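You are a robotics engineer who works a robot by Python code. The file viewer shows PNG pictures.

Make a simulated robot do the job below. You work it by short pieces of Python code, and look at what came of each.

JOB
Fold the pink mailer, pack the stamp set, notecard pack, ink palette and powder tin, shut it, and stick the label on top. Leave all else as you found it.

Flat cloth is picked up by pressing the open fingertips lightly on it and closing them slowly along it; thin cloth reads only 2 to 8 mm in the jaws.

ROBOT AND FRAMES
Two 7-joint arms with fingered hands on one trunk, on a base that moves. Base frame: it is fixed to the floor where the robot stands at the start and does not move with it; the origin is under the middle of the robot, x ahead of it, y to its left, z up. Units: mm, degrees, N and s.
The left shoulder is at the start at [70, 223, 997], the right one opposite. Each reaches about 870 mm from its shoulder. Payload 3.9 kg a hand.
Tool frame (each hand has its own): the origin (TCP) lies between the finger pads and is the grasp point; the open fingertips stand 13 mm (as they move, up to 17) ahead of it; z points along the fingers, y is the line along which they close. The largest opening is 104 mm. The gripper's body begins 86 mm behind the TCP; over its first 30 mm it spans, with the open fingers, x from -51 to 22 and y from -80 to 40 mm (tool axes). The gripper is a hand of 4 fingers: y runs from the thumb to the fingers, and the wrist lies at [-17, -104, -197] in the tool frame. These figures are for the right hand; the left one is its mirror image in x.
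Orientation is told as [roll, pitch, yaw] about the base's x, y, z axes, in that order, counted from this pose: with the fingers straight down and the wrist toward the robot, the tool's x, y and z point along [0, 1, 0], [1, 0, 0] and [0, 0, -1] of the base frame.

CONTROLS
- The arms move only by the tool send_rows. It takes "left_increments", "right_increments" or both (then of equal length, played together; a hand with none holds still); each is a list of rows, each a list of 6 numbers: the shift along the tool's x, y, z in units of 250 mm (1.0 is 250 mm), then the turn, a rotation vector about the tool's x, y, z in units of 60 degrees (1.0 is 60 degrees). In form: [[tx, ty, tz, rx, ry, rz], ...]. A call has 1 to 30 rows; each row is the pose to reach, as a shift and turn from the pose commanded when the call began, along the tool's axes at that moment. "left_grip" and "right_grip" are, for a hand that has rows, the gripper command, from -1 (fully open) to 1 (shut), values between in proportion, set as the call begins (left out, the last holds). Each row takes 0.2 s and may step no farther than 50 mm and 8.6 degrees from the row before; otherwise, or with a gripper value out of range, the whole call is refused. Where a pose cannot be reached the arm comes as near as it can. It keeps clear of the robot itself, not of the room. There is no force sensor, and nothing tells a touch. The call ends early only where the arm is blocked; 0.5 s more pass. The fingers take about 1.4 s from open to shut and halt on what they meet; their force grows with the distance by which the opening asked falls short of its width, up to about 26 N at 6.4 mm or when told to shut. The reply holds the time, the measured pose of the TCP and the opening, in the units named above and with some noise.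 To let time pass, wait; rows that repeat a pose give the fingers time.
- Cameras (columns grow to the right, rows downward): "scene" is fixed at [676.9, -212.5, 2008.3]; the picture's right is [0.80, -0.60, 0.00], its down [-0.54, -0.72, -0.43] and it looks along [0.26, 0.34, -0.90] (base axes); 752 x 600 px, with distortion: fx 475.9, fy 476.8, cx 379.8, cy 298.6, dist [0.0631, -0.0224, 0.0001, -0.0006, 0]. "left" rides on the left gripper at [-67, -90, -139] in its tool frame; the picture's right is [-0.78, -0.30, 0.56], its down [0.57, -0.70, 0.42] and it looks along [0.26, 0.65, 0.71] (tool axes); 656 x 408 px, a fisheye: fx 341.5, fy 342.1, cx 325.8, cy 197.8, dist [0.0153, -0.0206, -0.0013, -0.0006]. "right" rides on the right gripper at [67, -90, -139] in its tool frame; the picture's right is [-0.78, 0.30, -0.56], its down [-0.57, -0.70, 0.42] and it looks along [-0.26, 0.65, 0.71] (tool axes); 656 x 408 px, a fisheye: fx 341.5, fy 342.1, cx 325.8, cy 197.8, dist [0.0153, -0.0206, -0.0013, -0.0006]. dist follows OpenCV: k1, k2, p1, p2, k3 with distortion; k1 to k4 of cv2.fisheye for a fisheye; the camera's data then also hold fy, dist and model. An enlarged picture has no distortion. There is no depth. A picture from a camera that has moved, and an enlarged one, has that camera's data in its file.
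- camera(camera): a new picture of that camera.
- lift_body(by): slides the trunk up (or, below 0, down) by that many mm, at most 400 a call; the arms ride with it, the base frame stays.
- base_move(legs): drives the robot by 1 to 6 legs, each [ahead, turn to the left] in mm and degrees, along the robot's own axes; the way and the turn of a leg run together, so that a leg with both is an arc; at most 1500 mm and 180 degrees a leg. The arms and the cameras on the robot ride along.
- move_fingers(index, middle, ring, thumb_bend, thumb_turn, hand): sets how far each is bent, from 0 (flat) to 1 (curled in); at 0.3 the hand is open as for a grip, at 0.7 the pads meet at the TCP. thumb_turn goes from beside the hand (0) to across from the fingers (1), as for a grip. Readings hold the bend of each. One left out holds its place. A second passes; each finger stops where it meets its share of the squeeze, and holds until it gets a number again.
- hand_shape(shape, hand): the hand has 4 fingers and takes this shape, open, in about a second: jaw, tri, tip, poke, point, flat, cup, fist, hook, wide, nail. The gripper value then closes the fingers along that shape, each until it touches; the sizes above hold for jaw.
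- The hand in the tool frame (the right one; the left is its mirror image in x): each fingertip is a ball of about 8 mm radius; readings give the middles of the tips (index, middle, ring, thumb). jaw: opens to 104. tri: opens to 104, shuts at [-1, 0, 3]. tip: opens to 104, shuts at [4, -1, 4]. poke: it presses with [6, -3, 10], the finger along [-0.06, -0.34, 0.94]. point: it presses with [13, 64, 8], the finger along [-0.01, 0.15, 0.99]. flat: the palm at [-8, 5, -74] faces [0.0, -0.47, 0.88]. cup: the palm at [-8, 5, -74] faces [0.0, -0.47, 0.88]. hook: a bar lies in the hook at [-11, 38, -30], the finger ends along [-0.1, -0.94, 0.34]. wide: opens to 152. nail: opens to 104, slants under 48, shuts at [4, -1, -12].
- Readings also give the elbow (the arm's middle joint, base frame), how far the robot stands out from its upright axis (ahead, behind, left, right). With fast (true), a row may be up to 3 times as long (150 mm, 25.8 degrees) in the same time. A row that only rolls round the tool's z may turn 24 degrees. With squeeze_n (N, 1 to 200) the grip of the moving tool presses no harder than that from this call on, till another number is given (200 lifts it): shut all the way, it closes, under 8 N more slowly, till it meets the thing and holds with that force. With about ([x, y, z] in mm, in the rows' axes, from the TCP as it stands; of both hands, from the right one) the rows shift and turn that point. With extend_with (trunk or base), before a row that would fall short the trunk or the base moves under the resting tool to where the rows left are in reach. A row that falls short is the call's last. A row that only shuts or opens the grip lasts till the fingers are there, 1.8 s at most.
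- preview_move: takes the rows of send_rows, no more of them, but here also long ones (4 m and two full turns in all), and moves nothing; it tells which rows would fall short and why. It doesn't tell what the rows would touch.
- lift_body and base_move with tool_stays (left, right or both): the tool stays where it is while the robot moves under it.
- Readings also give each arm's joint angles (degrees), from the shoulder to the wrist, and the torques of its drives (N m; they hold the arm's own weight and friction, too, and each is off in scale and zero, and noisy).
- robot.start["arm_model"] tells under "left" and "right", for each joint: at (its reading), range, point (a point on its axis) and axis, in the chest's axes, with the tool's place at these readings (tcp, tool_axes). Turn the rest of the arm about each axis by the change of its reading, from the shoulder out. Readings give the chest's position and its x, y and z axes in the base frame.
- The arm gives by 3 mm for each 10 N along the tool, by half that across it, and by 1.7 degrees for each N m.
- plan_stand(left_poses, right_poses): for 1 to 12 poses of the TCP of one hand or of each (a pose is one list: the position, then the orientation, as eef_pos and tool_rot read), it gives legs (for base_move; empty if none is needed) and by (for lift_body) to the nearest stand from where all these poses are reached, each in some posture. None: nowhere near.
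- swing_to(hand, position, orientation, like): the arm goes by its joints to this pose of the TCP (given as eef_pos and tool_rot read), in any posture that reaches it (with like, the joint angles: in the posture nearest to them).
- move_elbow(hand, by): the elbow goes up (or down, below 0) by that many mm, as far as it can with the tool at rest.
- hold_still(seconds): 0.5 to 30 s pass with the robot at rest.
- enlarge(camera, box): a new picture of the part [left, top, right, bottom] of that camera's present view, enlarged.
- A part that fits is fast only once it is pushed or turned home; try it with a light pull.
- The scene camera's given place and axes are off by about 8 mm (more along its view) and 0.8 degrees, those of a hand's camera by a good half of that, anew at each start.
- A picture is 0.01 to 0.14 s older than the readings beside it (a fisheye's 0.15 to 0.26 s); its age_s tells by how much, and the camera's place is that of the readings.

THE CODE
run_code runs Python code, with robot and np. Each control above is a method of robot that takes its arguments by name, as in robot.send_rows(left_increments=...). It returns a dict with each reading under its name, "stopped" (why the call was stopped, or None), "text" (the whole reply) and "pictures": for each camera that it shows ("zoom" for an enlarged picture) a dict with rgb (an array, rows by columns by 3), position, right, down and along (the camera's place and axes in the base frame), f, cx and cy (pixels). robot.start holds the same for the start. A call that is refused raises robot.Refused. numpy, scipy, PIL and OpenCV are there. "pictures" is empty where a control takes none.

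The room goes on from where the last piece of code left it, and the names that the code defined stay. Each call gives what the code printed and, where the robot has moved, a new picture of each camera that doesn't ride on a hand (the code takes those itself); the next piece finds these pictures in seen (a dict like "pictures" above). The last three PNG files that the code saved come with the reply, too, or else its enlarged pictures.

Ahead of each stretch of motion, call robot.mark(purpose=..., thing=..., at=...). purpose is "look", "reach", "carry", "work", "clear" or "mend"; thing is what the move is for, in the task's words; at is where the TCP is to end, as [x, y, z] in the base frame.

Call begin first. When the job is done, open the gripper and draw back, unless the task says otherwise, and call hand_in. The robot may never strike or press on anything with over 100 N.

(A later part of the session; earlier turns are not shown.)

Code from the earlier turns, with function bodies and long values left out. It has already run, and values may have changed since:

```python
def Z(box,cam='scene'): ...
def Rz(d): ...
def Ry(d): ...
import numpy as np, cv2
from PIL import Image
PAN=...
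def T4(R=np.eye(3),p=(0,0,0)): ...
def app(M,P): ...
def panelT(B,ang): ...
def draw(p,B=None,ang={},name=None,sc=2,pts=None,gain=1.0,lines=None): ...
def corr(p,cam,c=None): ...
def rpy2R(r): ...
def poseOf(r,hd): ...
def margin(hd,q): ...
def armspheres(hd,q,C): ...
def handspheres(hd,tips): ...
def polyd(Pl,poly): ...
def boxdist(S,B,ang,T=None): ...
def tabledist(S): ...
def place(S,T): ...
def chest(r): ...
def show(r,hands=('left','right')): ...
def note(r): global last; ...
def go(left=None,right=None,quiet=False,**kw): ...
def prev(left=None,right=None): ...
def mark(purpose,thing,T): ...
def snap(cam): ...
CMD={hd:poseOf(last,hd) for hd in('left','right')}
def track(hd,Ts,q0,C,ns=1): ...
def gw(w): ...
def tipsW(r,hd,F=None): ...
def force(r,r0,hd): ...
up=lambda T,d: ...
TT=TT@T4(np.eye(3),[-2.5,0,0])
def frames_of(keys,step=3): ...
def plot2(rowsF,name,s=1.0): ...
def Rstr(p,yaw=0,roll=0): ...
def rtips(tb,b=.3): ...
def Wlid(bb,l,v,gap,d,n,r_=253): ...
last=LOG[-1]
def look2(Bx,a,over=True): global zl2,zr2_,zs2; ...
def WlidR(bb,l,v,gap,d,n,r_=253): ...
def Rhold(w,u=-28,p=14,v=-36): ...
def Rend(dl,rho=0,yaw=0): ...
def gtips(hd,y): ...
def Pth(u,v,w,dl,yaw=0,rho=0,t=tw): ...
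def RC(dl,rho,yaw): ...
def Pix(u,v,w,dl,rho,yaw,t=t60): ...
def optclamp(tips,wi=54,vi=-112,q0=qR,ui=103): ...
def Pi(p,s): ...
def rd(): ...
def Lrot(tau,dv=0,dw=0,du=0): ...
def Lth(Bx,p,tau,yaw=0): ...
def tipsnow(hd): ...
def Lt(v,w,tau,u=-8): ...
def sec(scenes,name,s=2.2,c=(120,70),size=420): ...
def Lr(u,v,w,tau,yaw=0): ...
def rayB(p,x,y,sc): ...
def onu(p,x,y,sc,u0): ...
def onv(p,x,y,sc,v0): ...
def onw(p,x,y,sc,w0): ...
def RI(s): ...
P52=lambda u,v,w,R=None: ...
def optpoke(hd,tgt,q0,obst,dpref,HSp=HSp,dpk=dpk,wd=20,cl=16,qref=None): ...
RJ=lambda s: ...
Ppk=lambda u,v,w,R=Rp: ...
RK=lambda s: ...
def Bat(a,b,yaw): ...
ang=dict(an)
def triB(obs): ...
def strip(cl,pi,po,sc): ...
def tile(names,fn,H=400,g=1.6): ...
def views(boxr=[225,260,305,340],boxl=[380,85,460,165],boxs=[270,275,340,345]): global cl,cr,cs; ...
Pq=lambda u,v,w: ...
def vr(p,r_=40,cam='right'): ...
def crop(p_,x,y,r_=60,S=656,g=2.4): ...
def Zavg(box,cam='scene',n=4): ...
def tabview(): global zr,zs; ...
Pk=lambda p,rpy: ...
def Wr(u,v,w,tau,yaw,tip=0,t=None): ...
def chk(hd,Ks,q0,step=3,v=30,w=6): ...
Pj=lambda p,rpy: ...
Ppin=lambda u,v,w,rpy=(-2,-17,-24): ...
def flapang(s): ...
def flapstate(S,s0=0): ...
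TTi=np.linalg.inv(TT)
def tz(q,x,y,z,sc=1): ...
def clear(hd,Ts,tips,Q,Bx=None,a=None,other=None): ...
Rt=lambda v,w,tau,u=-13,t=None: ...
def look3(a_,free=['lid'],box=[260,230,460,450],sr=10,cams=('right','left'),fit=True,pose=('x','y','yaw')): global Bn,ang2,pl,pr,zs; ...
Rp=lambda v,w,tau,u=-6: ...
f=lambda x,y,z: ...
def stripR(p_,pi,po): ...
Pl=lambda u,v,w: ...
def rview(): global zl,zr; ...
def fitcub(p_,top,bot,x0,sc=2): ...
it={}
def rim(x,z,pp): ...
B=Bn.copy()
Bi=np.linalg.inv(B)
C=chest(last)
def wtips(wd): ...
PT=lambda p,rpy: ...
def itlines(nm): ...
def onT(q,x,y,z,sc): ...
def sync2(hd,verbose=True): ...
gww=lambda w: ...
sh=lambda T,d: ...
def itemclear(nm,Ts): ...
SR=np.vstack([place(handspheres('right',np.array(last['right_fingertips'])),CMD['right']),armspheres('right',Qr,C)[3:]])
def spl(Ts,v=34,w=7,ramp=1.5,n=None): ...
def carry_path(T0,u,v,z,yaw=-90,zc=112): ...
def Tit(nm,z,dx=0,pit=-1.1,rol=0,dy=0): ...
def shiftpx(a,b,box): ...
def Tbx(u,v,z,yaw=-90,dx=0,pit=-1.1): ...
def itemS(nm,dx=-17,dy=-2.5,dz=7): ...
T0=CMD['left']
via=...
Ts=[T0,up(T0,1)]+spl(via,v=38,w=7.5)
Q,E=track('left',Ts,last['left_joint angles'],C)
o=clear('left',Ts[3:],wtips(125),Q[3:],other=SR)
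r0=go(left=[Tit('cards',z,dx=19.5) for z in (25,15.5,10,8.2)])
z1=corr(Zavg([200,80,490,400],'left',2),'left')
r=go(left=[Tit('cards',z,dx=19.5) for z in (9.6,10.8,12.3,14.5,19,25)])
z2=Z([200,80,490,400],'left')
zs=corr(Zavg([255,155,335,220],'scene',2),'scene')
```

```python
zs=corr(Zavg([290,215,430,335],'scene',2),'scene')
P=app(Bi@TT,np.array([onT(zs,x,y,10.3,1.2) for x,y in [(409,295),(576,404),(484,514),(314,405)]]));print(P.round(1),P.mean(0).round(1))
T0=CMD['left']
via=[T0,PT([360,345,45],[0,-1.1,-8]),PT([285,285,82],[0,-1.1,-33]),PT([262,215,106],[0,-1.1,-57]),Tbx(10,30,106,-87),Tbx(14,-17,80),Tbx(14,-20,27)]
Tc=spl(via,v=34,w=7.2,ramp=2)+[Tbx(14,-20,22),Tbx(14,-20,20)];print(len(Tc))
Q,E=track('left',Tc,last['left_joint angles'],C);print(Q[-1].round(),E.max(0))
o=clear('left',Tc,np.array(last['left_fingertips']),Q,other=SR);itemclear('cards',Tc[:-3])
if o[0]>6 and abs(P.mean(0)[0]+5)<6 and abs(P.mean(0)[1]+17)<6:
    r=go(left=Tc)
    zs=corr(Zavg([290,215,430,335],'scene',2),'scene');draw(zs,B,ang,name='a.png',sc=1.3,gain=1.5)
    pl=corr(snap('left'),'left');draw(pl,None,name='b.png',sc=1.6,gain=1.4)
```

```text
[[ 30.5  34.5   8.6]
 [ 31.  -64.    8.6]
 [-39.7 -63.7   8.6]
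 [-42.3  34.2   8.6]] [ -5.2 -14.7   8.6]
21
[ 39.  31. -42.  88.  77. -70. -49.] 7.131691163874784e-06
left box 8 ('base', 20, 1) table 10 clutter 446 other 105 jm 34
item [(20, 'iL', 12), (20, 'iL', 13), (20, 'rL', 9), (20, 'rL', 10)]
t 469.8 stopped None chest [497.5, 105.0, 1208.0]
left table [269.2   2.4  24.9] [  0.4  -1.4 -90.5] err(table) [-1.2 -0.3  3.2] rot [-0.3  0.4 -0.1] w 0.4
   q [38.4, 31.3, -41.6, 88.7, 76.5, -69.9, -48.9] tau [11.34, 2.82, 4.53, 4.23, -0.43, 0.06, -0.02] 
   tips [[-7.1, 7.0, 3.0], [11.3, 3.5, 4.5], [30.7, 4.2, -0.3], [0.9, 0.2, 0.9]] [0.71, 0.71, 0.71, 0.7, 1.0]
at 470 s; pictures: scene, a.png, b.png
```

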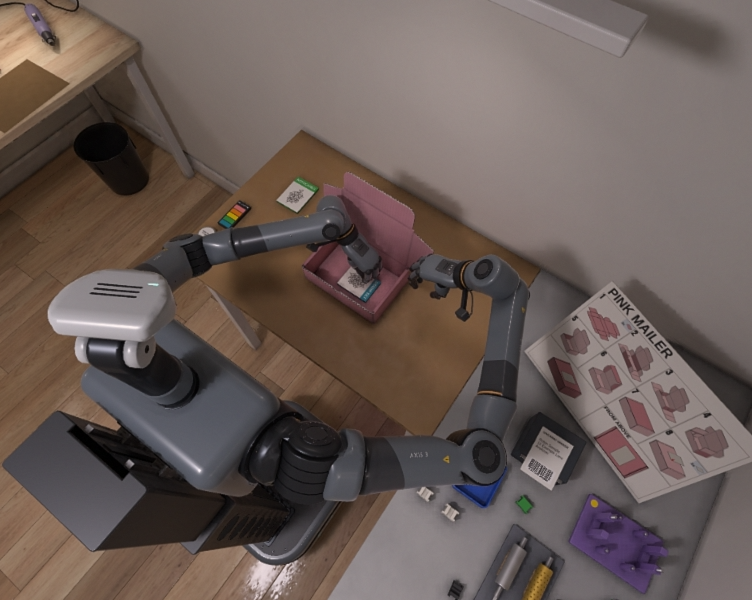

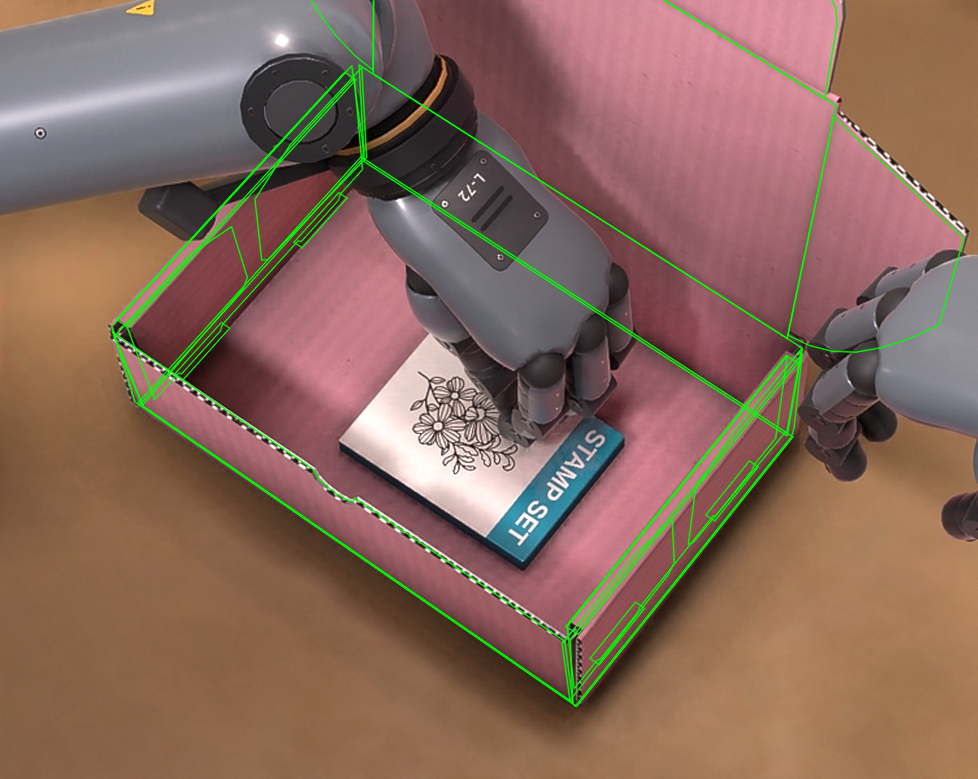

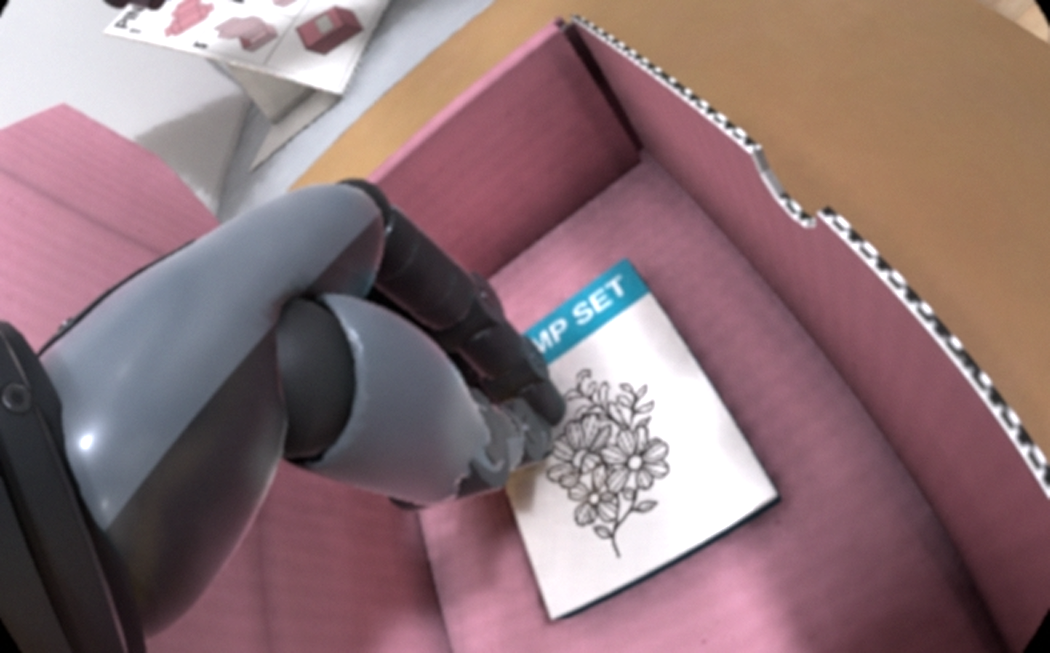

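```python
zs=corr(Zavg([265,165,335,225],'scene',4),'scene');draw(zs,None,name='a.png',sc=1.6,gain=1.3,lines=itlines('cards'))
for yaw in (60,75,90,-60,-75,-90):
  for dzc,dac in ((0,0),(-120,0),(0,70),(-100,70)):
    Cc=sh(C,[dac,0,dzc]);Tg=PT([388,345,10],[0,-1,yaw])
    Ts=spl([PT([262,260,108],[0,-1,-20]),PT([330,330,70],[0,-1,yaw*.7]),Tg])
    Q,E=track('left',Ts,last['left_joint angles'],Cc,ns=1)
    S=np.vstack([place(handspheres('left',wtips(104)),Tg),armspheres('left',Q[-1],Cc)[3:]]);D=boxdist(S,B,ang,panelT(B,ang))
    print(yaw,dzc,dac,Q[-1].round(),round(float(E[-1]),1),round(margin('left',Q[-1])),min((round(D[n].min()),n) for n in D))
print([j['range'] for j in robot.start['arm_model']['left']['joints']] if 'joints' in robot.start['arm_model']['left'] else robot.start['arm_model']['left'].keys())
```

```text
60 0 0 [ 34.  30. -28.  65.   4. -80.  83.] 0.0 35 (16, 'fL')
60 -120 0 [ 41.  44. -34.  81.  20. -93.  85.] 0.0 22 (18, 'fL')
60 0 70 [ 20.  34. -25.  86.   1. -86.  84.] 0.0 29 (17, 'fL')
60 -100 70 [ 27.  50. -31.  99.  19. -97.  90.] 0.0 18 (22, 'fL')
75 0 0 [ 39.  26. -28.  56.   2. -86.  95.] 0.0 29 (-11, 'fL')
75 -120 0 [  46.   41.  -37.   73.   20. -101.   97.] 0.0 14 (-9, 'fL')
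75 0 70 [ 24.  30. -25.  79.  -1. -95.  95.] 0.0 20 (-11, 'fL')
75 -100 70 [  33.   48.  -35.   93.   20. -106.  103.] 0.0 9 (-5, 'fL')
90 0 0 [ 47.  21. -28.  43.   3. -91. 106.] 0.0 24 (-38, 'fL')
90 -120 0 [  52.   37.  -40.   64.   23. -107.  109.] 0.0 8 (-37, 'fL')
90 0 70 [  29.   26.  -23.   71.   -2. -102.  106.] 0.0 13 (-38, 'fL')
90 -100 70 [  41.   49.  -43.   88.   30. -112.  119.] 0.0 3 (-26, 'fL')
-60 0 0 [ 57.  37. -26.  23.  89. -72. -82.] 0.0 21 (127, 'fL')
-60 -120 0 [ 49.  49. -21.  55.  87. -80. -61.] 0.0 35 (127, 'fL')
-60 0 70 [ 29.  52. -22.  69.  91. -68. -63.] 0.0 47 (127, 'fL')
-60 -100 70 [ 29.  58. -15.  80.  91. -76. -53.] 0.0 39 (127, 'fL')
-75 0 0 [ 61.  35. -30.  15.  91. -79. -97.] 23.0 13 (125, 'fL')
-75 -120 0 [ 63.  43. -25.  30.  88. -90. -84.] 0.0 25 (125, 'fL')
-75 0 70 [ 37.  49. -24.  57.  94. -79. -80.] 0.0 36 (125, 'fL')
-75 -100 70 [ 37.  55. -17.  70.  94. -86. -69.] 0.0 29 (125, 'fL')
-90 0 0 [  64.   34.  -33.   12.   91.  -86. -109.] 41.3 10 (117, 'fL')
-90 -120 0 [  73.   38.  -32.   14.   90.  -97. -103.] 19.7 12 (117, 'fL')
-90 0 70 [ 48.  43. -28.  40.  93. -89. -99.] 0.0 26 (117, 'fL')
-90 -100 70 [ 45.  51. -21.  58.  95. -96. -85.] 0.0 19 (117, 'fL')
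dict_keys(['at', 'range', 'point', 'axis', 'slides', 'tcp', 'tool_axes'])
at 470 s; pictures: a.png
```

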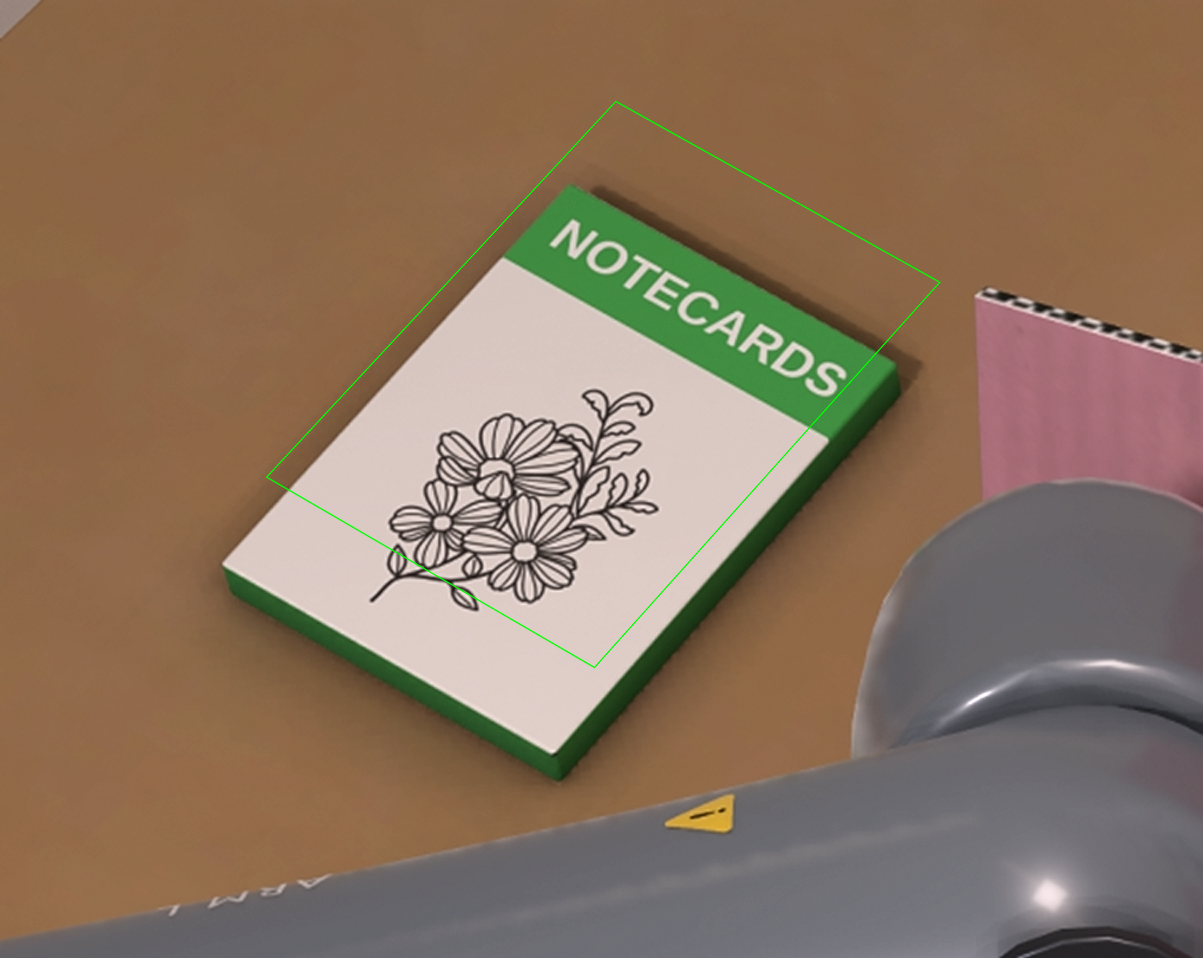

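```python
P=np.array([onT(zs,x,y,8.8,1.6) for x,y in [(896,362),(555,753),(222,565),(570,184)]]);c=P.mean(0);d=(P[0]-P[1]+P[3]-P[2])/2
print(P.round(1),c.round(1),np.degrees(np.arctan2(d[1],d[0])),np.linalg.norm(d))
it['cards'][:3]=[c[0]+4.5,c[1]+.5,np.degrees(np.arctan2(d[1],d[0]))]
zb=corr(Zavg([130,250,470,600],'scene',3),'scene')
L=[app(TT,[[0,-388,-800],[595,-388,-800],[595,500,-800],[0,500,-800]])]+[app(TT,[[-285+a_,-33+b_,-800+100] for a_,b_ in [(s,s2),(s,-s2),(-s,-s2),(-s,s2)]]) for s,s2 in [(240,240)]]
draw(zb,None,name='a.png',sc=2.2,gain=2.2,lines=L)
print(robot.start['text'][:1500])
```

```text
[[439.5 307.3   8.8]
 [331.2 301.9   8.8]
 [327.  381.1   8.8]
 [435.5 386.    8.8]] [383.3 344.1   8.8] 2.7196958221037013 108.49188342597309
t: 0.0
left_eef_pos: [415.5, 442.5, 931.4]
left_tool_rot: [0.1, 0.0, 0.1]
left_gripper_width: 103.8
left_shape: jaw
left_bend: [0.3, 0.3, 0.3, 0.3, 0.98]
left_fingertips: [[-12.3, 59.1, 3.8], [10.4, 59.7, 4.6], [35.2, 59.8, 0.0], [0.0, -59.6, 0.8]]
left_joint angles: [1.0, 55.0, 41.0, 132.8, 68.5, -108.1, 17.3]
left_joint torques: [6.27, 11.38, 5.59, 2.28, -0.68, 0.75, 0.06]
left_elbow: [95.9, 472.5, 847.4]
right_eef_pos: [602.8, 64.1, 1004.1]
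right_tool_rot: [0.0, 0.0, 0.0]
right_gripper_width: 103.4
right_shape: jaw
right_bend: [0.3, 0.3, 0.3, 0.3, 0.98]
right_fingertips: [[12.7, 59.1, 3.2], [-11.5, 60.1, 3.8], [-34.7, 59.3, 0.1], [0.0, -60.0, 1.3]]
right_joint angles: [104.0, 36.0, -63.8, 71.8, -108.1, 88.7, -123.3]
right_joint torques: [22.15, 8.21, 12.18, -1.62, 0.18, -0.37, 0.0]
right_elbow: [362.5, -256.8, 1118.5]
trunk travel left (down, up): [-450.0, 490.0]
robot x, y, heading: [-3.2, -3.6, 0.3]
stands out: [680.0, 240.0, 545.0, 328.0]
chest position: [-0.0, 0.0, 996.9]
chest axes: [[1.0, 0.0, -0.0002], [0.0, 1.0, -0.0002], [0.0002, 0.0002, 1.0]]
at 470 s; pictures: a.png
```

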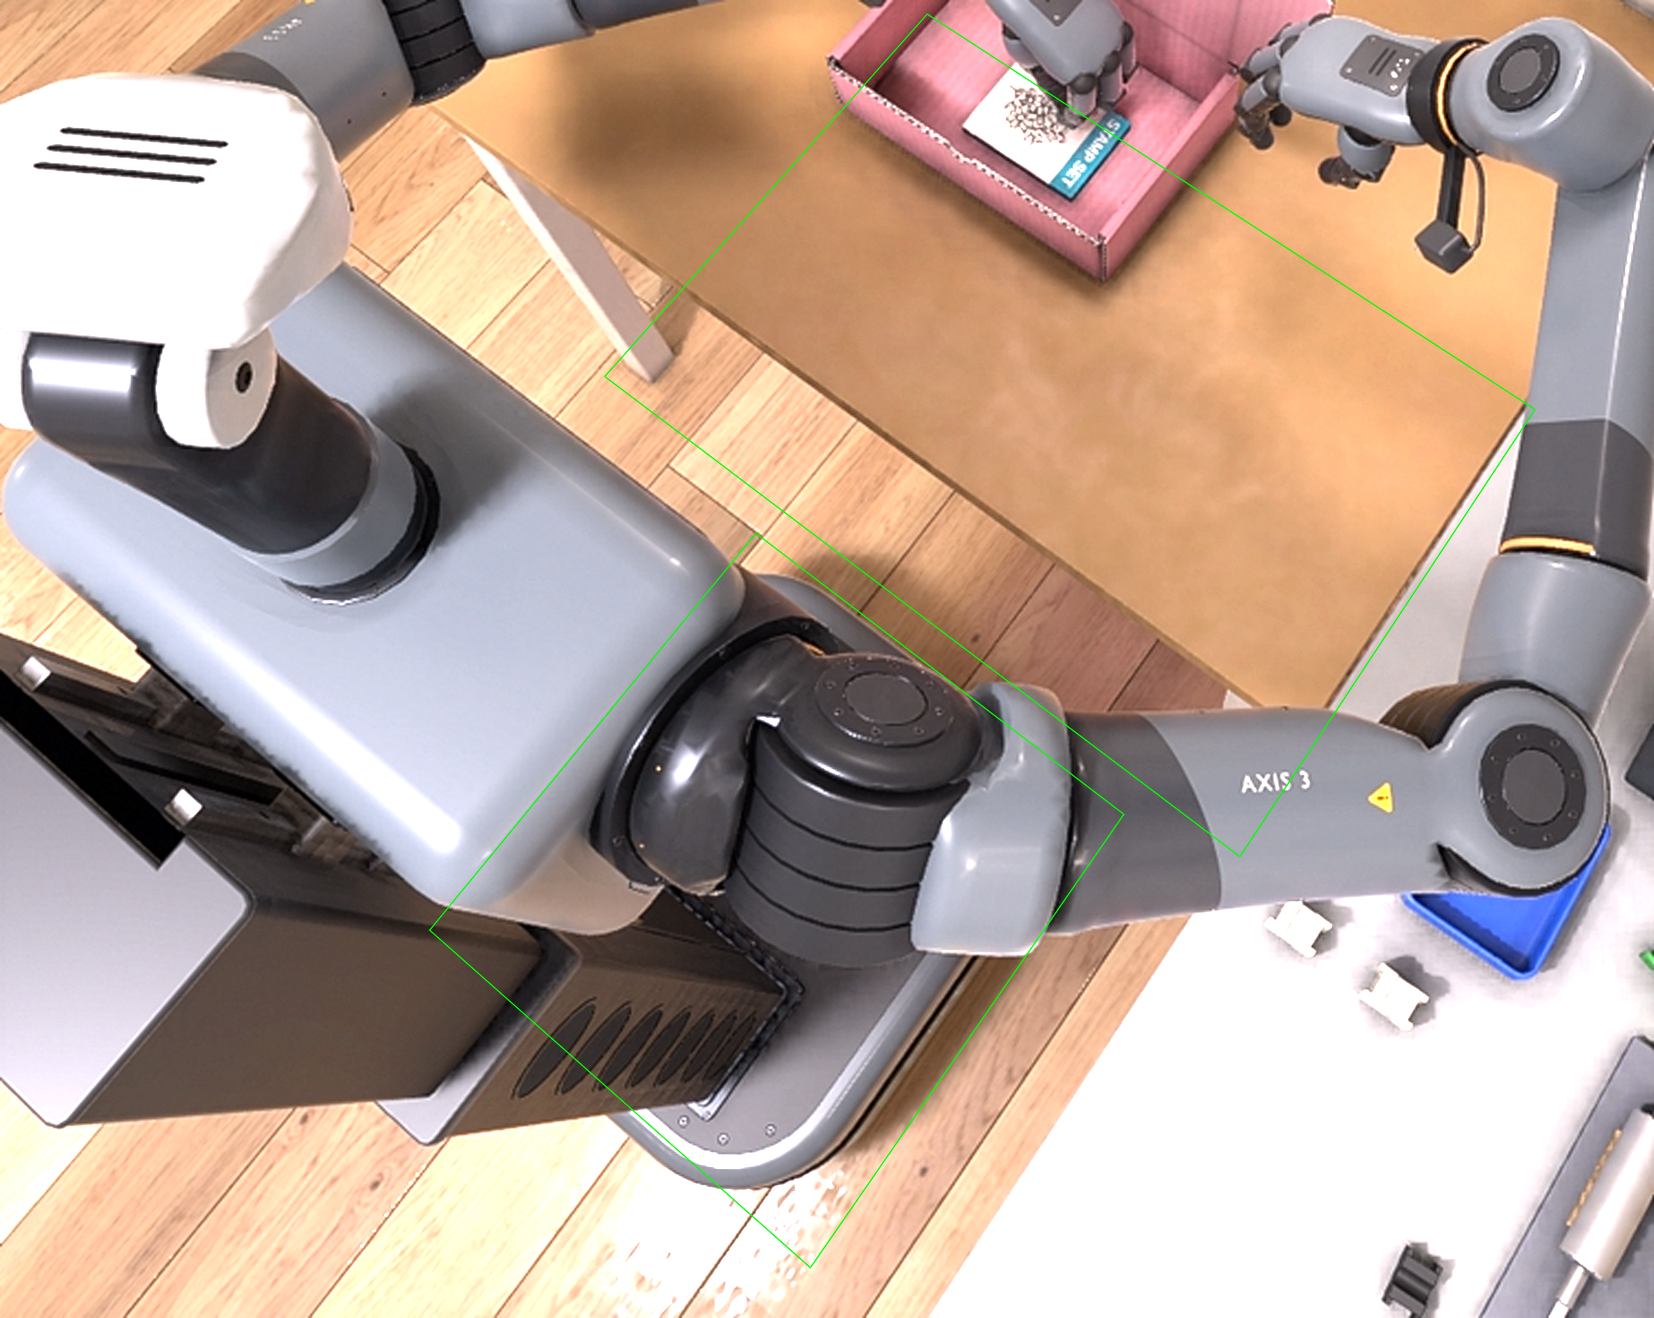

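```python
for k,v in PAN.items(): print(k,v[:3],np.round(v[3],1).tolist())
print(ang)
print(robot.start['arm_model']['left']['range'],robot.start['arm_model']['right']['range'])
print(handspheres('left',gtips('left',43)).round().tolist())
```

```text
base (None, None, None) [[-78.5, -120.0], [-78.5, 120.0], [78.5, 120.0], [78.5, -120.0]]
F ('base', (-78.5, 0), (0, 1)) [[-78.5, -117.5], [-151.0, -117.5], [-151.0, -11.0], [-145.0, -9.5], [-141.3, -5.5], [-140.0, 0.0], [-141.3, 5.5], [-145.0, 9.5], [-151.0, 11.0], [-151.0, 117.5], [-78.5, 117.5]]
B ('base', (78.5, 0), (0, -1)) [[78.5, -117.5], [151.0, -117.5], [151.0, 117.5], [78.5, 117.5]]
eFL ('F', (0, 117.5), (1, 0)) [[-81.7, 117.5], [-81.7, 187.5], [-86.0, 191.5], [-133.3, 191.5], [-146.0, 166.5], [-149.0, 117.5]]
eFR ('F', (0, -117.5), (-1, 0)) [[-81.7, -117.5], [-81.7, -187.5], [-86.0, -191.5], [-133.3, -191.5], [-146.0, -166.5], [-149.0, -117.5]]
eBL ('B', (0, 117.5), (1, 0)) [[81.7, 117.5], [81.7, 187.5], [86.0, 191.5], [133.3, 191.5], [146.0, 166.5], [149.0, 117.5]]
eBR ('B', (0, -117.5), (-1, 0)) [[81.7, -117.5], [81.7, -187.5], [86.0, -191.5], [133.3, -191.5], [146.0, -166.5], [149.0, -117.5]]
sL ('base', (0, 120), (1, 0)) [[-78.5, 120.0], [-80.0, 126.0], [-80.0, 193.5], [80.0, 193.5], [80.0, 126.0], [78.5, 120.0]]
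sR ('base', (0, -120), (-1, 0)) [[-78.5, -120.0], [-80.0, -126.0], [-80.0, -193.5], [80.0, -193.5], [80.0, -126.0], [78.5, -120.0]]
rL ('sL', (0, 193.5), (1, 0)) [[-76.0, 193.5], [-76.0, 199.7], [76.0, 199.7], [76.0, 193.5]]
rR ('sR', (0, -193.5), (-1, 0)) [[-76.0, -193.5], [-76.0, -199.7], [76.0, -199.7], [76.0, -193.5]]
iL ('rL', (0, 199.7), (1, 0)) [[-76.0, 199.7], [-73.0, 270.5], [-57.0, 270.5], [-55.0, 273.6], [-28.5, 273.6], [-26.5, 270.5], [26.5, 270.5], [28.5, 273.6], [55.0, 273.6], [57.0, 270.5], [73.0, 270.5], [76.0, 199.7]]
iR ('rR', (0, -199.7), (-1, 0)) [[-76.0, -199.7], [-73.0, -270.5], [-57.0, -270.5], [-55.0, -273.6], [-28.5, -273.6], [-26.5, -270.5], [26.5, -270.5], [28.5, -273.6], [55.0, -273.6], [57.0, -270.5], [73.0, -270.5], [76.0, -199.7]]
lid ('B', (151, 0), (0, -1)) [[151.0, -109.7], [304.7, -109.7], [304.7, 109.7], [151.0, 109.7]]
fL ('lid', (0, 109.7), (1, 0)) [[153.5, 109.7], [155.5, 120.0], [161.0, 130.5], [170.0, 141.0], [183.0, 151.5], [199.0, 162.0], [218.5, 172.7], [276.0, 172.7], [298.0, 109.7]]
fR ('lid', (0, -109.7), (-1, 0)) [[153.5, -109.7], [155.5, -120.0], [161.0, -130.5], [170.0, -141.0], [183.0, -151.5], [199.0, -162.0], [218.5, -172.7], [276.0, -172.7], [298.0, -109.7]]
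T ('lid', (304.7, 0), (0, -1)) [[304.7, -104.5], [349.0, -104.5], [357.5, -103.0], [364.5, -98.0], [369.3, -91.0], [371.0, -82.5], [371.0, 82.5], [369.3, 91.0], [364.5, 98.0], [357.5, 103.0], [349.0, 104.5], [304.7, 104.5]]
{'B': 86, 'lid': -3.1, 'eBL': 90, 'eBR': 90, 'F': 87, 'eFL': 90, 'eFR': 90, 'sL': 90, 'rL': 94, 'iL': 86, 'T': 3, 'sR': 90, 'fR': 0, 'fL': 0, 'rR': 96, 'iR': 84}
[[-66.0, 170.0], [-23.0, 147.0], [-147.0, 147.0], [2.0, 144.0], [-164.0, 164.0], [-115.0, 115.0], [-172.0, 172.0]] [[-66.0, 170.0], [-23.0, 147.0], [-147.0, 147.0], [2.0, 144.0], [-164.0, 164.0], [-115.0, 115.0], [-172.0, 172.0]]
[[-10.0, 43.0, 4.0, 8.0], [11.0, 43.0, 4.0, 8.0], [33.0, 43.0, 0.0, 8.0], [-0.0, -43.0, 2.0, 8.0], [-13.0, 28.0, -73.0, 12.0], [-13.0, 34.0, -62.0, 12.0], [-12.0, 41.0, -50.0, 11.0], [-12.0, 47.0, -39.0, 10.0], [-11.0, 48.0, -27.0, 10.0], [-11.0, 49.0, -15.0, 10.0], [-11.0, 46.0, -6.0, 9.0], [11.0, 33.0, -71.0, 12.0], [11.0, 42.0, -60.0, 12.0], [11.0, 52.0, -49.0, 11.0], [11.0, 61.0, -38.0, 10.0], [11.0, 59.0, -25.0, 10.0], [11.0, 57.0, -12.0, 10.0], [11.0, 50.0, -4.0, 9.0], [35.0, 27.0, -74.0, 12.0], [35.0, 35.0, -64.0, 12.0], [35.0, 44.0, -53.0, 11.0], [34.0, 52.0, -43.0, 10.0], [34.0, 52.0, -30.0, 10.0], [34.0, 52.0, -18.0, 10.0], [34.0, 48.0, -9.0, 9.0], [-0.0, -31.0, -92.0, 19.0], [-0.0, -36.0, -78.0, 17.0], [-0.0, -40.0, -64.0, 16.0], [-0.0, -45.0, -50.0, 14.0], [-0.0, -45.0, -35.0, 12.0], [-0.0, -46.0, -20.0, 11.0], [-0.0, -44.0, -9.0, 10.0], [-7.0, -40.0, -112.0, 18.0], [-7.0, -26.0, -104.0, 17.0], [-7.0, -12.0, -96.0, 16.0], [-7.0, 2.0, -89.0, 16.0], [-7.0, 16.0, -81.0, 15.0], [13.0, -40.0, -112.0, 18.0], [13.0, -26.0, -104.0, 17.0], [13.0, -12.0, -96.0, 16.0], [13.0, 2.0, -89.0, 16.0], [13.0, 16.0, -81.0, 15.0], [34.0, -40.0, -112.0, 18.0], [34.0, -26.0, -104.0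, 17.0], [34.0, -12.0, -96.0, 16.0], [34.0, 2.0, -89.0, 16.0], [34.0, 16.0, -81.0, 15.0], [17.0, -52.0, -127.0, 36.0], [17.0, -68.0, -150.0, 41.0], [17.0, -85.0, -172.0, 46.0], [-70.0, -100.0, -148.0, 24.0], [-35.0, -80.0, -150.0, 14.0]]
at 470 s; pictures: none, as the robot has not moved
```

```python
from scipy.optimize import brentq
def lidF(a,Bx=None):
    Bx=B if Bx is None else Bx;T=panelT(Bx,a)['lid'];o=app(T,[151,0,-.8]);es=T[:3,0];ev=T[:3,1];en=T[:3,2]
    return T4(np.array([-en,ev,es]).T,o)
def A_(**k): d=dict(ang);d.update(k);return d
def lidtot(t): return t-ang['B']
print(np.round(Bi@lidF(ang),2))
TH=[3,25,26,27,28,29,30,31];FI=[0,1,2]+list(range(4,25))
def sdist(S,T,n): return polyd(S[:,:3],T[n],PAN[n][3]) if False else boxdist(S,None,None,T)[n]
def Tflap(hd,f,tilt,W,st=112,dt=46,a=None,Bx=None,yaw=None):
    sg=1 if hd=='left' else -1;fn='fL' if sg>0 else 'fR';Bx=B if Bx is None else Bx
    a=dict(ang if a is None else a);a[fn]=f;L=lidF(a,Bx);PT_=panelT(Bx,a);tips=gtips(hd,W/2+8.5);tips[3,1]-=.5;HS=handspheres(hd,tips);HS[3,3]=9
    c,s=np.cos(np.radians(f)),np.sin(np.radians(f))
    def pose(y):
        R=Ry(-tilt)@rpy2R([0,0,-sg*y]);off=9.8
        for k in range(4):
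            p=np.array([-(dt*s-off*c),sg*(109.7+dt*c+off*s),st]);T=L@T4(R,p-R@tips[3])
            off-=boxdist(place(HS[TH],T),Bx,a,PT_)[fn].min()
        return T
    def gap(y):
        S=place(HS[FI],pose(y));X=app(np.linalg.inv(L),S[:,:3]);return (-X[:,0]-S[:,3]-.8).min()
    y=brentq(gap,50,170,xtol=.05) if yaw is None else yaw
    return pose(y),y,HS,a
for tilt in (10,20,28):
  for W in (56,70):
    o=[]
    for f in (0,20,45,70,90):
        T,y,HS,a=Tflap('left',f,tilt,W);S=place(HS,T);D=boxdist(S,B,a);X=app(np.linalg.inv(lidF(a)),S[:,:3])
        rest=[i for i in range(len(S)) if i not in TH]
        o.append(f"f{f}: y{y:.0f} T{D['T'].min():.0f} lidth{D['lid'][TH].min():.0f} fl{D['fL'][rest].min():.0f} sup{D['lid'].argmin()} v{X[D['lid'].argmin(),1]:.0f} s{X[D['lid'].argmin(),2]:.0f} vmin{(X[:,1]-S[:,3]).min():.0f}")
    print(tilt,W,' | '.join(o))
```

```text
[[ 1.   0.   0.1 83.6]
 [-0.   1.   0.   0. ]
 [-0.1  0.   1.  71.5]
 [ 0.   0.   0.   1. ]]
10 56 f0: y129 T-16 lidth36 fl22 sup2 v78 s110 vmin56 | f20: y116 T-10 lidth38 fl26 sup2 v76 s113 vmin53 | f45: y102 T-3 lidth37 fl31 sup2 v71 s117 vmin43 | f70: y91 T3 lidth37 fl41 sup2 v61 s119 vmin29 | f90: y86 T2 lidth37 fl52 sup2 v49 s120 vmin15
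10 70 f0: y126 T-16 lidth32 fl33 sup2 v65 s109 vmin47 | f20: y114 T-12 lidth36 fl37 sup2 v64 s113 vmin45 | f45: y101 T-3 lidth38 fl43 sup2 v58 s116 vmin35 | f70: y91 T4 lidth37 fl51 sup2 v47 s119 vmin19 | f90: y87 T3 lidth37 fl57 sup2 v34 s120 vmin5
20 56 f0: y132 T-4 lidth35 fl19 sup2 v79 s105 vmin58 | f20: y119 T4 lidth38 fl24 sup2 v78 s112 vmin55 | f45: y102 T11 lidth38 fl30 sup2 v72 s120 vmin45 | f70: y89 T7 lidth37 fl40 sup2 v62 s125 vmin29 | f90: y84 T6 lidth37 fl51 sup2 v50 s128 vmin15
20 70 f0: y128 T-8 lidth31 fl29 sup2 v66 s104 vmin48 | f20: y116 T2 lidth38 fl35 sup2 v65 s111 vmin47 | f45: y102 T11 lidth38 fl42 sup2 v60 s119 vmin37 | f70: y90 T8 lidth38 fl53 sup2 v48 s125 vmin20 | f90: y86 T6 lidth37 fl64 sup2 v35 s127 vmin5
28 56 f0: y136 T5 lidth35 fl15 sup2 v81 s100 vmin60 | f20: y121 T15 lidth39 fl22 sup2 v79 s109 vmin56 | f45: y102 T14 lidth38 fl28 sup2 v74 s121 vmin46 | f70: y87 T7 lidth37 fl39 sup2 v63 s131 vmin30 | f90: y82 T5 lidth37 fl49 sup2 v52 s134 vmin16
28 70 f0: y131 T2 lidth31 fl26 sup2 v68 s98 vmin50 | f20: y118 T13 lidth40 fl32 sup2 v67 s108 vmin48 | f45: y102 T14 lidth39 fl40 sup2 v61 s120 vmin38 | f70: y89 T8 lidth38 fl51 sup2 v50 s130 vmin22 | f90: y84 T6 lidth37 fl64 sup2 v36 s134 vmin6
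at 470 s; pictures: none, as the robot has not moved
```

```python
def rotlid(T,d,a=None,Bx=None):
    L=lidF(ang if a is None else a,Bx);return L@T4(Ry(-d),[0,0,0])@np.linalg.inv(L)@T
FL={hd:[Tflap(hd,f,30,60)[0] for f in (0,15,30,45,60,75,90)] for hd in ('left','right')}
def Ttuck(hd,t,tot,pitch,v=0,d=50,W=0,yaw=0,Bx=None):
    # fingers on the tuck's outer face; pitch = tool z below horizontal (deg), pointing to the back
    Bx=B if Bx is None else Bx;a=A_(lid=lidtot(tot),T=t,fL=90,fR=90);Tt=panelT(Bx,a)['T'];p=app(Tt,[304.7+d,v,-.8-8.8]);tips=gtips(hd,W/2+8.5)
    R=Bx[:3,:3]@Rz(yaw)@Ry(-(90-pitch))@rpy2R([0,0,0]);c=(tips[0]+tips[1])/2
    return T4(R,p-R@c),a,tips
print(np.round(Bi@Ttuck('right',0,130,50)[0],2))
for dac in (0,40,80):
    Cc=sh(C,[dac,0,0])
    for hd in ('left','right'):
        sg=1 if hd=='left' else -1
        S0=PT([230,23+sg*200,260],[0,0,-sg*60]) if hd=='left' else CMD['right']
        Ts=spl([CMD['left'],PT([230,120,150],[0,0,-70]),S0]) if hd=='left' else []
        Ts=Ts+spl([S0,up(FL[hd][0],70),FL[hd][0]]);n0=len(Ts);Ts+=FL[hd][1:];n1=len(Ts);Tp=FL[hd][-1]@T4(np.eye(3),[0,-30,0]);Ts+=[rotlid(Tp,d) for d in np.linspace(0,55,9)]
        Q,E=track(hd,Ts,last[hd+'_joint angles'],Cc)
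        print(dac,hd,[(Q[i].round().astype(int).tolist(),round(margin(hd,Q[i]))) for i in (n0-1,n1-1,-1)],E.max().round(1),'elbow/arm table',round(tabledist(np.vstack([armspheres(hd,Q[-1],Cc),place(handspheres(hd,gtips(hd,9)),Ts[-1])])).min()))
        if hd=='right':
            T2=spl([Ts[-1],sh(Ts[-1],[-40,-30,90]),sh(Ttuck(hd,0,132,48,v=-30)[0],[-35,0,40]),Ttuck(hd,0,132,48,v=-30)[0]]);n0=len(T2)
            T2+=[Ttuck(hd,t,132,max(48-t,5),v=-30)[0] for t in (15,30,45,60,75)];n1=len(T2)
            T2+=[Ttuck(hd,t,tot,p,v=-30,W=50)[0] for t,tot,p in ((85,138,15),(100,148,30),(104,160,40))]
            Q2,E2=track(hd,T2,Q[-1],Cc)
            print('   tuck',[(Q2[i].round().astype(int).tolist(),round(margin(hd,Q2[i])),round(tabledist(np.vstack([armspheres(hd,Q2[i],Cc),place(handspheres(hd,gtips(hd,9)),T2[i])])).min())) for i in (n0-1,n1-1,-1)],E2.max().round(1))
```

```text
[[  0.    0.8   0.6 -49.7]
 [  1.   -0.    0.    2. ]
 [  0.    0.6  -0.8 230.8]
 [  0.    0.    0.    1. ]]
0 left [([55, 45, -35, 83, 89, -95, -101], 20), ([34, 51, -26, 113, 73, -66, -43], 31), ([-18, 46, -26, 128, 28, -1, -75], 16)] 0.0 elbow/arm table 41
0 right [([67, 38, -53, 59, -84, 84, 69], 31), ([55, 50, -48, 91, -98, 52, 133], 39), ([-4, 41, -28, 120, -162, 8, 119], 2)] 0.0 elbow/arm table 41
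   tuck [([-66, -23, -53, 127, -164, 9, 114], 0, 185), ([-18, 0, -36, 96, -155, -51, 139], 9, 5), ([-37, -10, -34, 101, -143, -24, 122], 13, 37)] 115.2
40 left [([48, 49, -33, 95, 90, -95, -96], 20), ([27, 54, -23, 122, 72, -66, -39], 22), ([-27, 47, -25, 132, 25, 1, -76], 12)] 0.0 elbow/arm table 41
40 right [([63, 44, -52, 72, -84, 83, 75], 32), ([51, 54, -46, 101, -101, 53, 140], 32), ([-13, 41, -27, 125, -162, 7, 114], 2)] 0.0 elbow/arm table 41
   tuck [([-66, -23, -57, 130, -164, 5, 114], 0, 197), ([-24, 3, -39, 100, -156, -53, 138], 8, 4), ([-43, -6, -38, 105, -145, -28, 124], 17, 37)] 100.5
80 left [([42, 54, -30, 106, 92, -94, -91], 21), ([21, 57, -20, 131, 71, -66, -36], 13), ([-35, 44, -24, 130, -11, 9, -45], 14)] 8.8 elbow/arm table 41
80 right [([58, 48, -50, 83, -85, 82, 81], 33), ([48, 57, -44, 110, -105, 54, 146], 26), ([-21, 41, -26, 130, -161, 5, 110], 3)] 0.0 elbow/arm table 41
   tuck [([-55, -18, -66, 125, -96, -28, 48], 5, 212), ([-17, 14, -52, 100, -138, -64, 124], 26, -4), ([-34, 9, -51, 104, -120, -45, 109], 32, 37)] 45.6
at 470 s; pictures: none, as the robot has not moved
```

```python
def Tcr(nm,z,dx=0,pit=-1.1,rol=0,dy=0):
    x=it[nm];return TT@T4(Rz(x[2]-90),[x[0],x[1],z])@T4(rpy2R([rol,pit,0]))@T4(np.eye(3),[dx,dy,0])
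T0=CMD['left'];Tpre=sh(Tcr('cards',40),[-92,0,0])
via=[T0,up(T0,12),Tbx(12,-12,80),Tbx(10,35,106,-90),PT([272,215,104],[0,-1.1,-89]),Tpre]
Ts=spl(via,v=38,w=7.5);print(len(Ts))
Q,E=track('left',Ts,last['left_joint angles'],C);print(Q[-1].round(),E.max(0))
o=clear('left',Ts[2:],wtips(104),Q[2:],other=SR);prev(left=Ts)
Cc=sh(C,[92,0,0]);Q2,E2=track('left',[Tcr('cards',40),Tcr('cards',9)],Q[-1],Cc);print(Q2.round(),E2)
Q3,E3=track('right',[CMD['right']],last['right_joint angles'],Cc);print(Q3.round(),E3)
print(last['robot x, y, heading'],np.degrees(np.arctan2(TT[1,0],TT[0,0])))
if o[0]>6 and E.max()<.1:
    mark('mend','notecard pack',Tcr('cards',10))
    r=go(left=Ts,left_grip=gww(103))
```

```text
13
[ 37.  51. -23.  61.  95. -88. -87.] 9.739542531602655e-05
left box 19 ('sL', 5, 0) table 29 clutter 472 other 112 jm 27
every row is in reach
[[ 37.  51. -23.  61.  95. -88. -87.]
 [ 38.  48. -24.  56.  94. -87. -90.]] [0. 0.]
[[ 30.  71. -33. 103. -64.  69. 114.]] [0.]
[498.7, 105.5, 16.9] 16.95
t 472.7 stopped None chest [497.9, 106.2, 1206.4]
left table [294.7 344.4  40.1] [  0.   -1.3 -87.3] err(table) [-1.1 -0.2  0.1] rot [-0.2 -0.   0.1] w 96.7
   q [35.9, 50.5, -21.0, 62.5, 94.0, -89.0, -86.2] tau [15.88, 10.27, 6.47, 4.55, -0.04, 0.12, 0.08] 
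   tips [[-12.0, 58.6, 3.7], [11.2, 59.0, 3.9], [34.6, 59.0, -0.3], [-0.7, -59.0, 0.2]] [0.32, 0.31, 0.3, 0.36, 0.98]
at 473 s; pictures: scene
```

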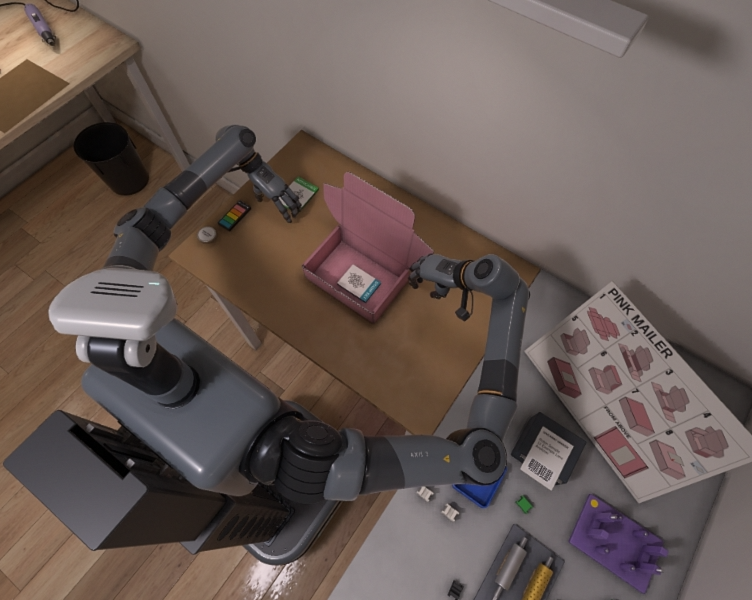

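```python
r=note(robot.hand_shape(shape='tri',hand='left'));print(r['left_fingertips'],r['left_bend'],r['left_gripper_width'])
r=note(robot.base_move(legs=[[85,0]],tool_stays='right'));print(r['stopped']);C=chest(last)
print(app(TTi,C[:3,3]).round(1),last['robot x, y, heading'])
CMD['left']=poseOf(r,'left');CMD['right']=poseOf(r,'right')
CMD['left']=sync2('left');CMD['right']=sync2('right');show(r)
zl=corr(Zavg([200,70,520,400],'left',2),'left')
draw(zl,None,name='a.png',sc=1.7,gain=1.3,lines=itlines('cards'),pts=tipsW(last,'left'))
```

```text
[[-12.2, 59.2, 2.9], [10.9, 60.5, 4.0], [30.7, -5.9, -49.0], [0.3, -61.3, 1.2]] [0.3, 0.3, 0.92, 0.3, 0.98] 103.6
None
[-201.7  -33.3  407.7] [579.4, 131.0, 17.1]
left 9 cmd vs old [ 0.2  0.9 -0.2] [ 0.  0. -0.] vs meas [ 0.2  0.9 -0.2] [ 0.  0. -0.] res 0.52 
 tips [[-11.8, 58.9, 3.0], [11.1, 60.3, 4.1], [30.2, -7.0, -54.0], [0.1, -59.9, 1.0]]
right 9 cmd vs old [-0.5  0.  -0.4] [ 0.1 -0.   0.1] vs meas [-0.5  0.  -0.4] [ 0.1 -0.   0.1] res 0.57 
 tips [[9.0, 23.0, 3.9], [-11.0, 23.2, 4.0], [-31.0, 23.0, -0.1], [0.0, -24.1, 2.9]]
t 478.5 stopped None chest [578.0, 130.0, 1207.7]
left table [379.  345.2  40.2] [  0.1  -1.1 -87.2] err(table) [-0.2 -0.9  0.2] rot [-0. -0.  0.] w 103.7
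   q [35.9, 50.5, -21.0, 62.7, 94.0, -88.9, -86.0] tau [15.01, 11.4, 6.55, 5.73, 0.01, 0.09, 0.08] 
   tips [[-12.2, 59.2, 2.9], [10.9, 60.5, 4.0], [29.5, -6.8, -54.3], [0.2, -60.2, 0.9]] [0.3, 0.3, 0.95, 0.3, 0.98]
right table [ 264.9 -189.9  190.8] [ 0.4 -8.1 89.7] err(table) [ 0.5 -0.   0.4] rot [-0.1  0.  -0.1] w 31.6
   q [30.5, 70.0, -32.4, 101.6, -64.8, 69.7, 113.7] tau [16.03, 10.81, 12.82, 1.3, 1.51, -0.23, -0.01] 
   tips [[8.7, 23.0, 4.1], [-10.7, 23.4, 3.9], [-30.6, 23.0, -0.4], [0.0, -23.7, 3.1]] [0.58, 0.58, 0.59, 0.58, 1.0]
at 479 s; pictures: scene, a.png
```

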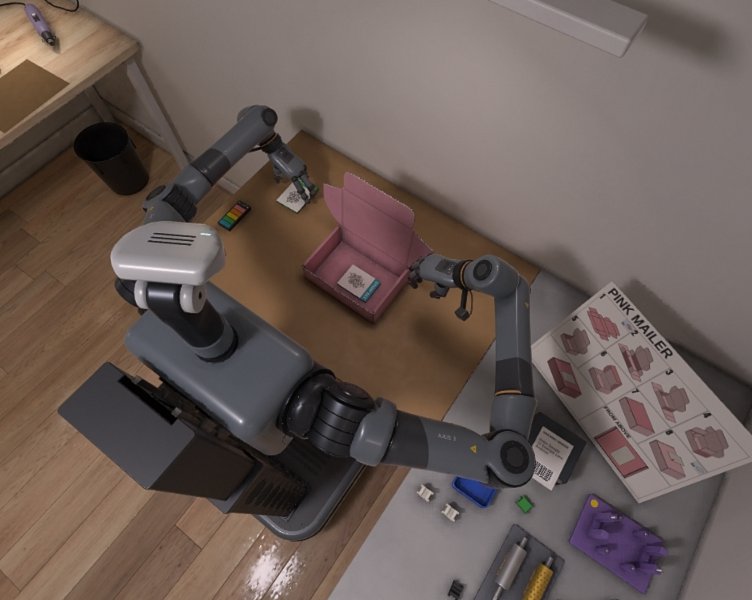

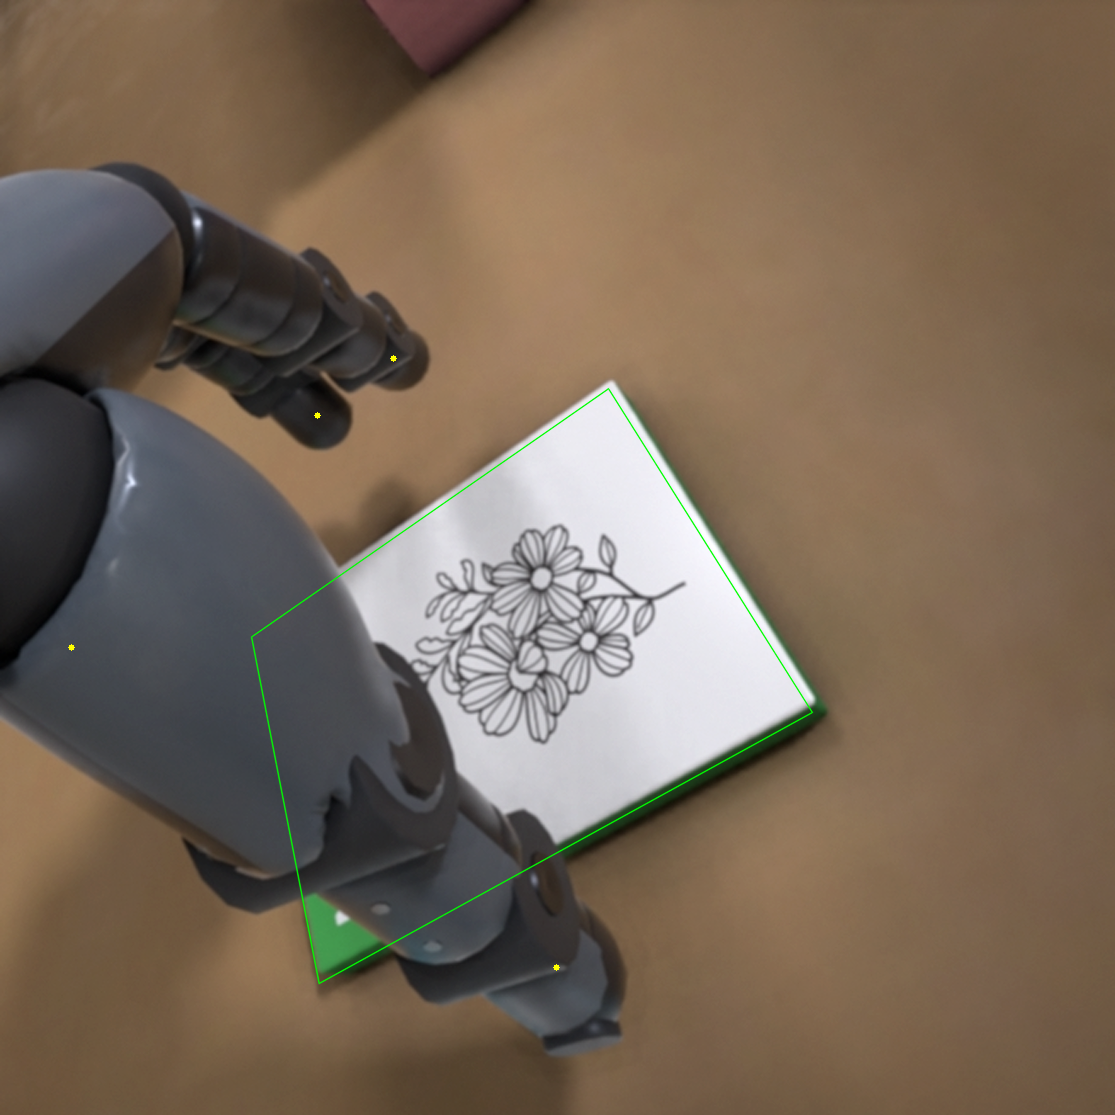

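```python
it['cards'][:2]+=[-1.5,-1.5];kw=dict(pit=-.8,dx=-1)
mark('reach','notecard pack',Tcr('cards',10.3,**kw))
r0=go(left=[Tcr('cards',34,pit=-1,dx=-4),Tcr('cards',22,**kw),Tcr('cards',13.5,**kw),Tcr('cards',11,**kw)])
print(tipsW(r0,'left',TT).round(1))
r=go(left=[Tcr('cards',z,**kw) for z in (10.4,10.2,10.2,10.2,10.4)],left_grip=1,squeeze_n=200)
print(tipsW(r,'left',TT).round(1),force(r,r0,'left').round(1))
z1=corr(Zavg([200,100,480,400],'left',2),'left')
draw(z1,None,name='a.png',sc=1.6,gain=1.4,lines=itlines('cards'),pts=tipsW(last,'left'))
```

```text
t 479.8 stopped None chest [577.8, 129.8, 1207.8]
left table [384.9 342.7  11.2] [ -0.1  -0.9 -87.2] err(table) [-0.4 -0.3  0.2] rot [-0.1 -0.1 -0. ] w 103.6
   q [38.2, 46.8, -22.9, 55.5, 91.9, -87.4, -90.0] tau [15.36, 9.41, 5.76, 5.08, -0.01, -0.04, 0.04] 
   tips [[-12.2, 59.2, 2.9], [10.9, 60.5, 4.0], [29.5, -6.8, -54.3], [0.2, -60.2, 0.9]] [0.3, 0.3, 0.95, 0.3, 0.98]
[[375.6 282.9   9.3]
 [398.7 282.7   8.1]
 [414.1 351.8  65.3]
 [382.2 402.8   9.4]]
t 481.5 stopped None chest [577.8, 129.6, 1207.7]
left table [384.9 342.   12.5] [ -0.1  -1.  -87.2] err(table) [-0.4 -1.   2.1] rot [-0.2 -0.1 -0. ] w 75.6
   q [38.1, 47.0, -22.8, 55.9, 92.0, -87.3, -89.8] tau [13.65, 10.75, 5.03, 3.99, -0.33, -0.23, -0.01] 
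   tips [[-11.5, 44.5, 3.6], [11.6, 44.9, 3.6], [29.5, -6.8, -54.3], [0.2, -49.0, 3.2]] [0.41, 0.41, 0.95, 0.41, 0.99]
[[375.5 296.9   9.7]
 [398.6 297.6   9.7]
 [414.1 351.1  66.6]
 [382.7 390.9   8.4]] [ 1.  -1.4  1.8]
at 481 s; pictures: scene, a.png
```

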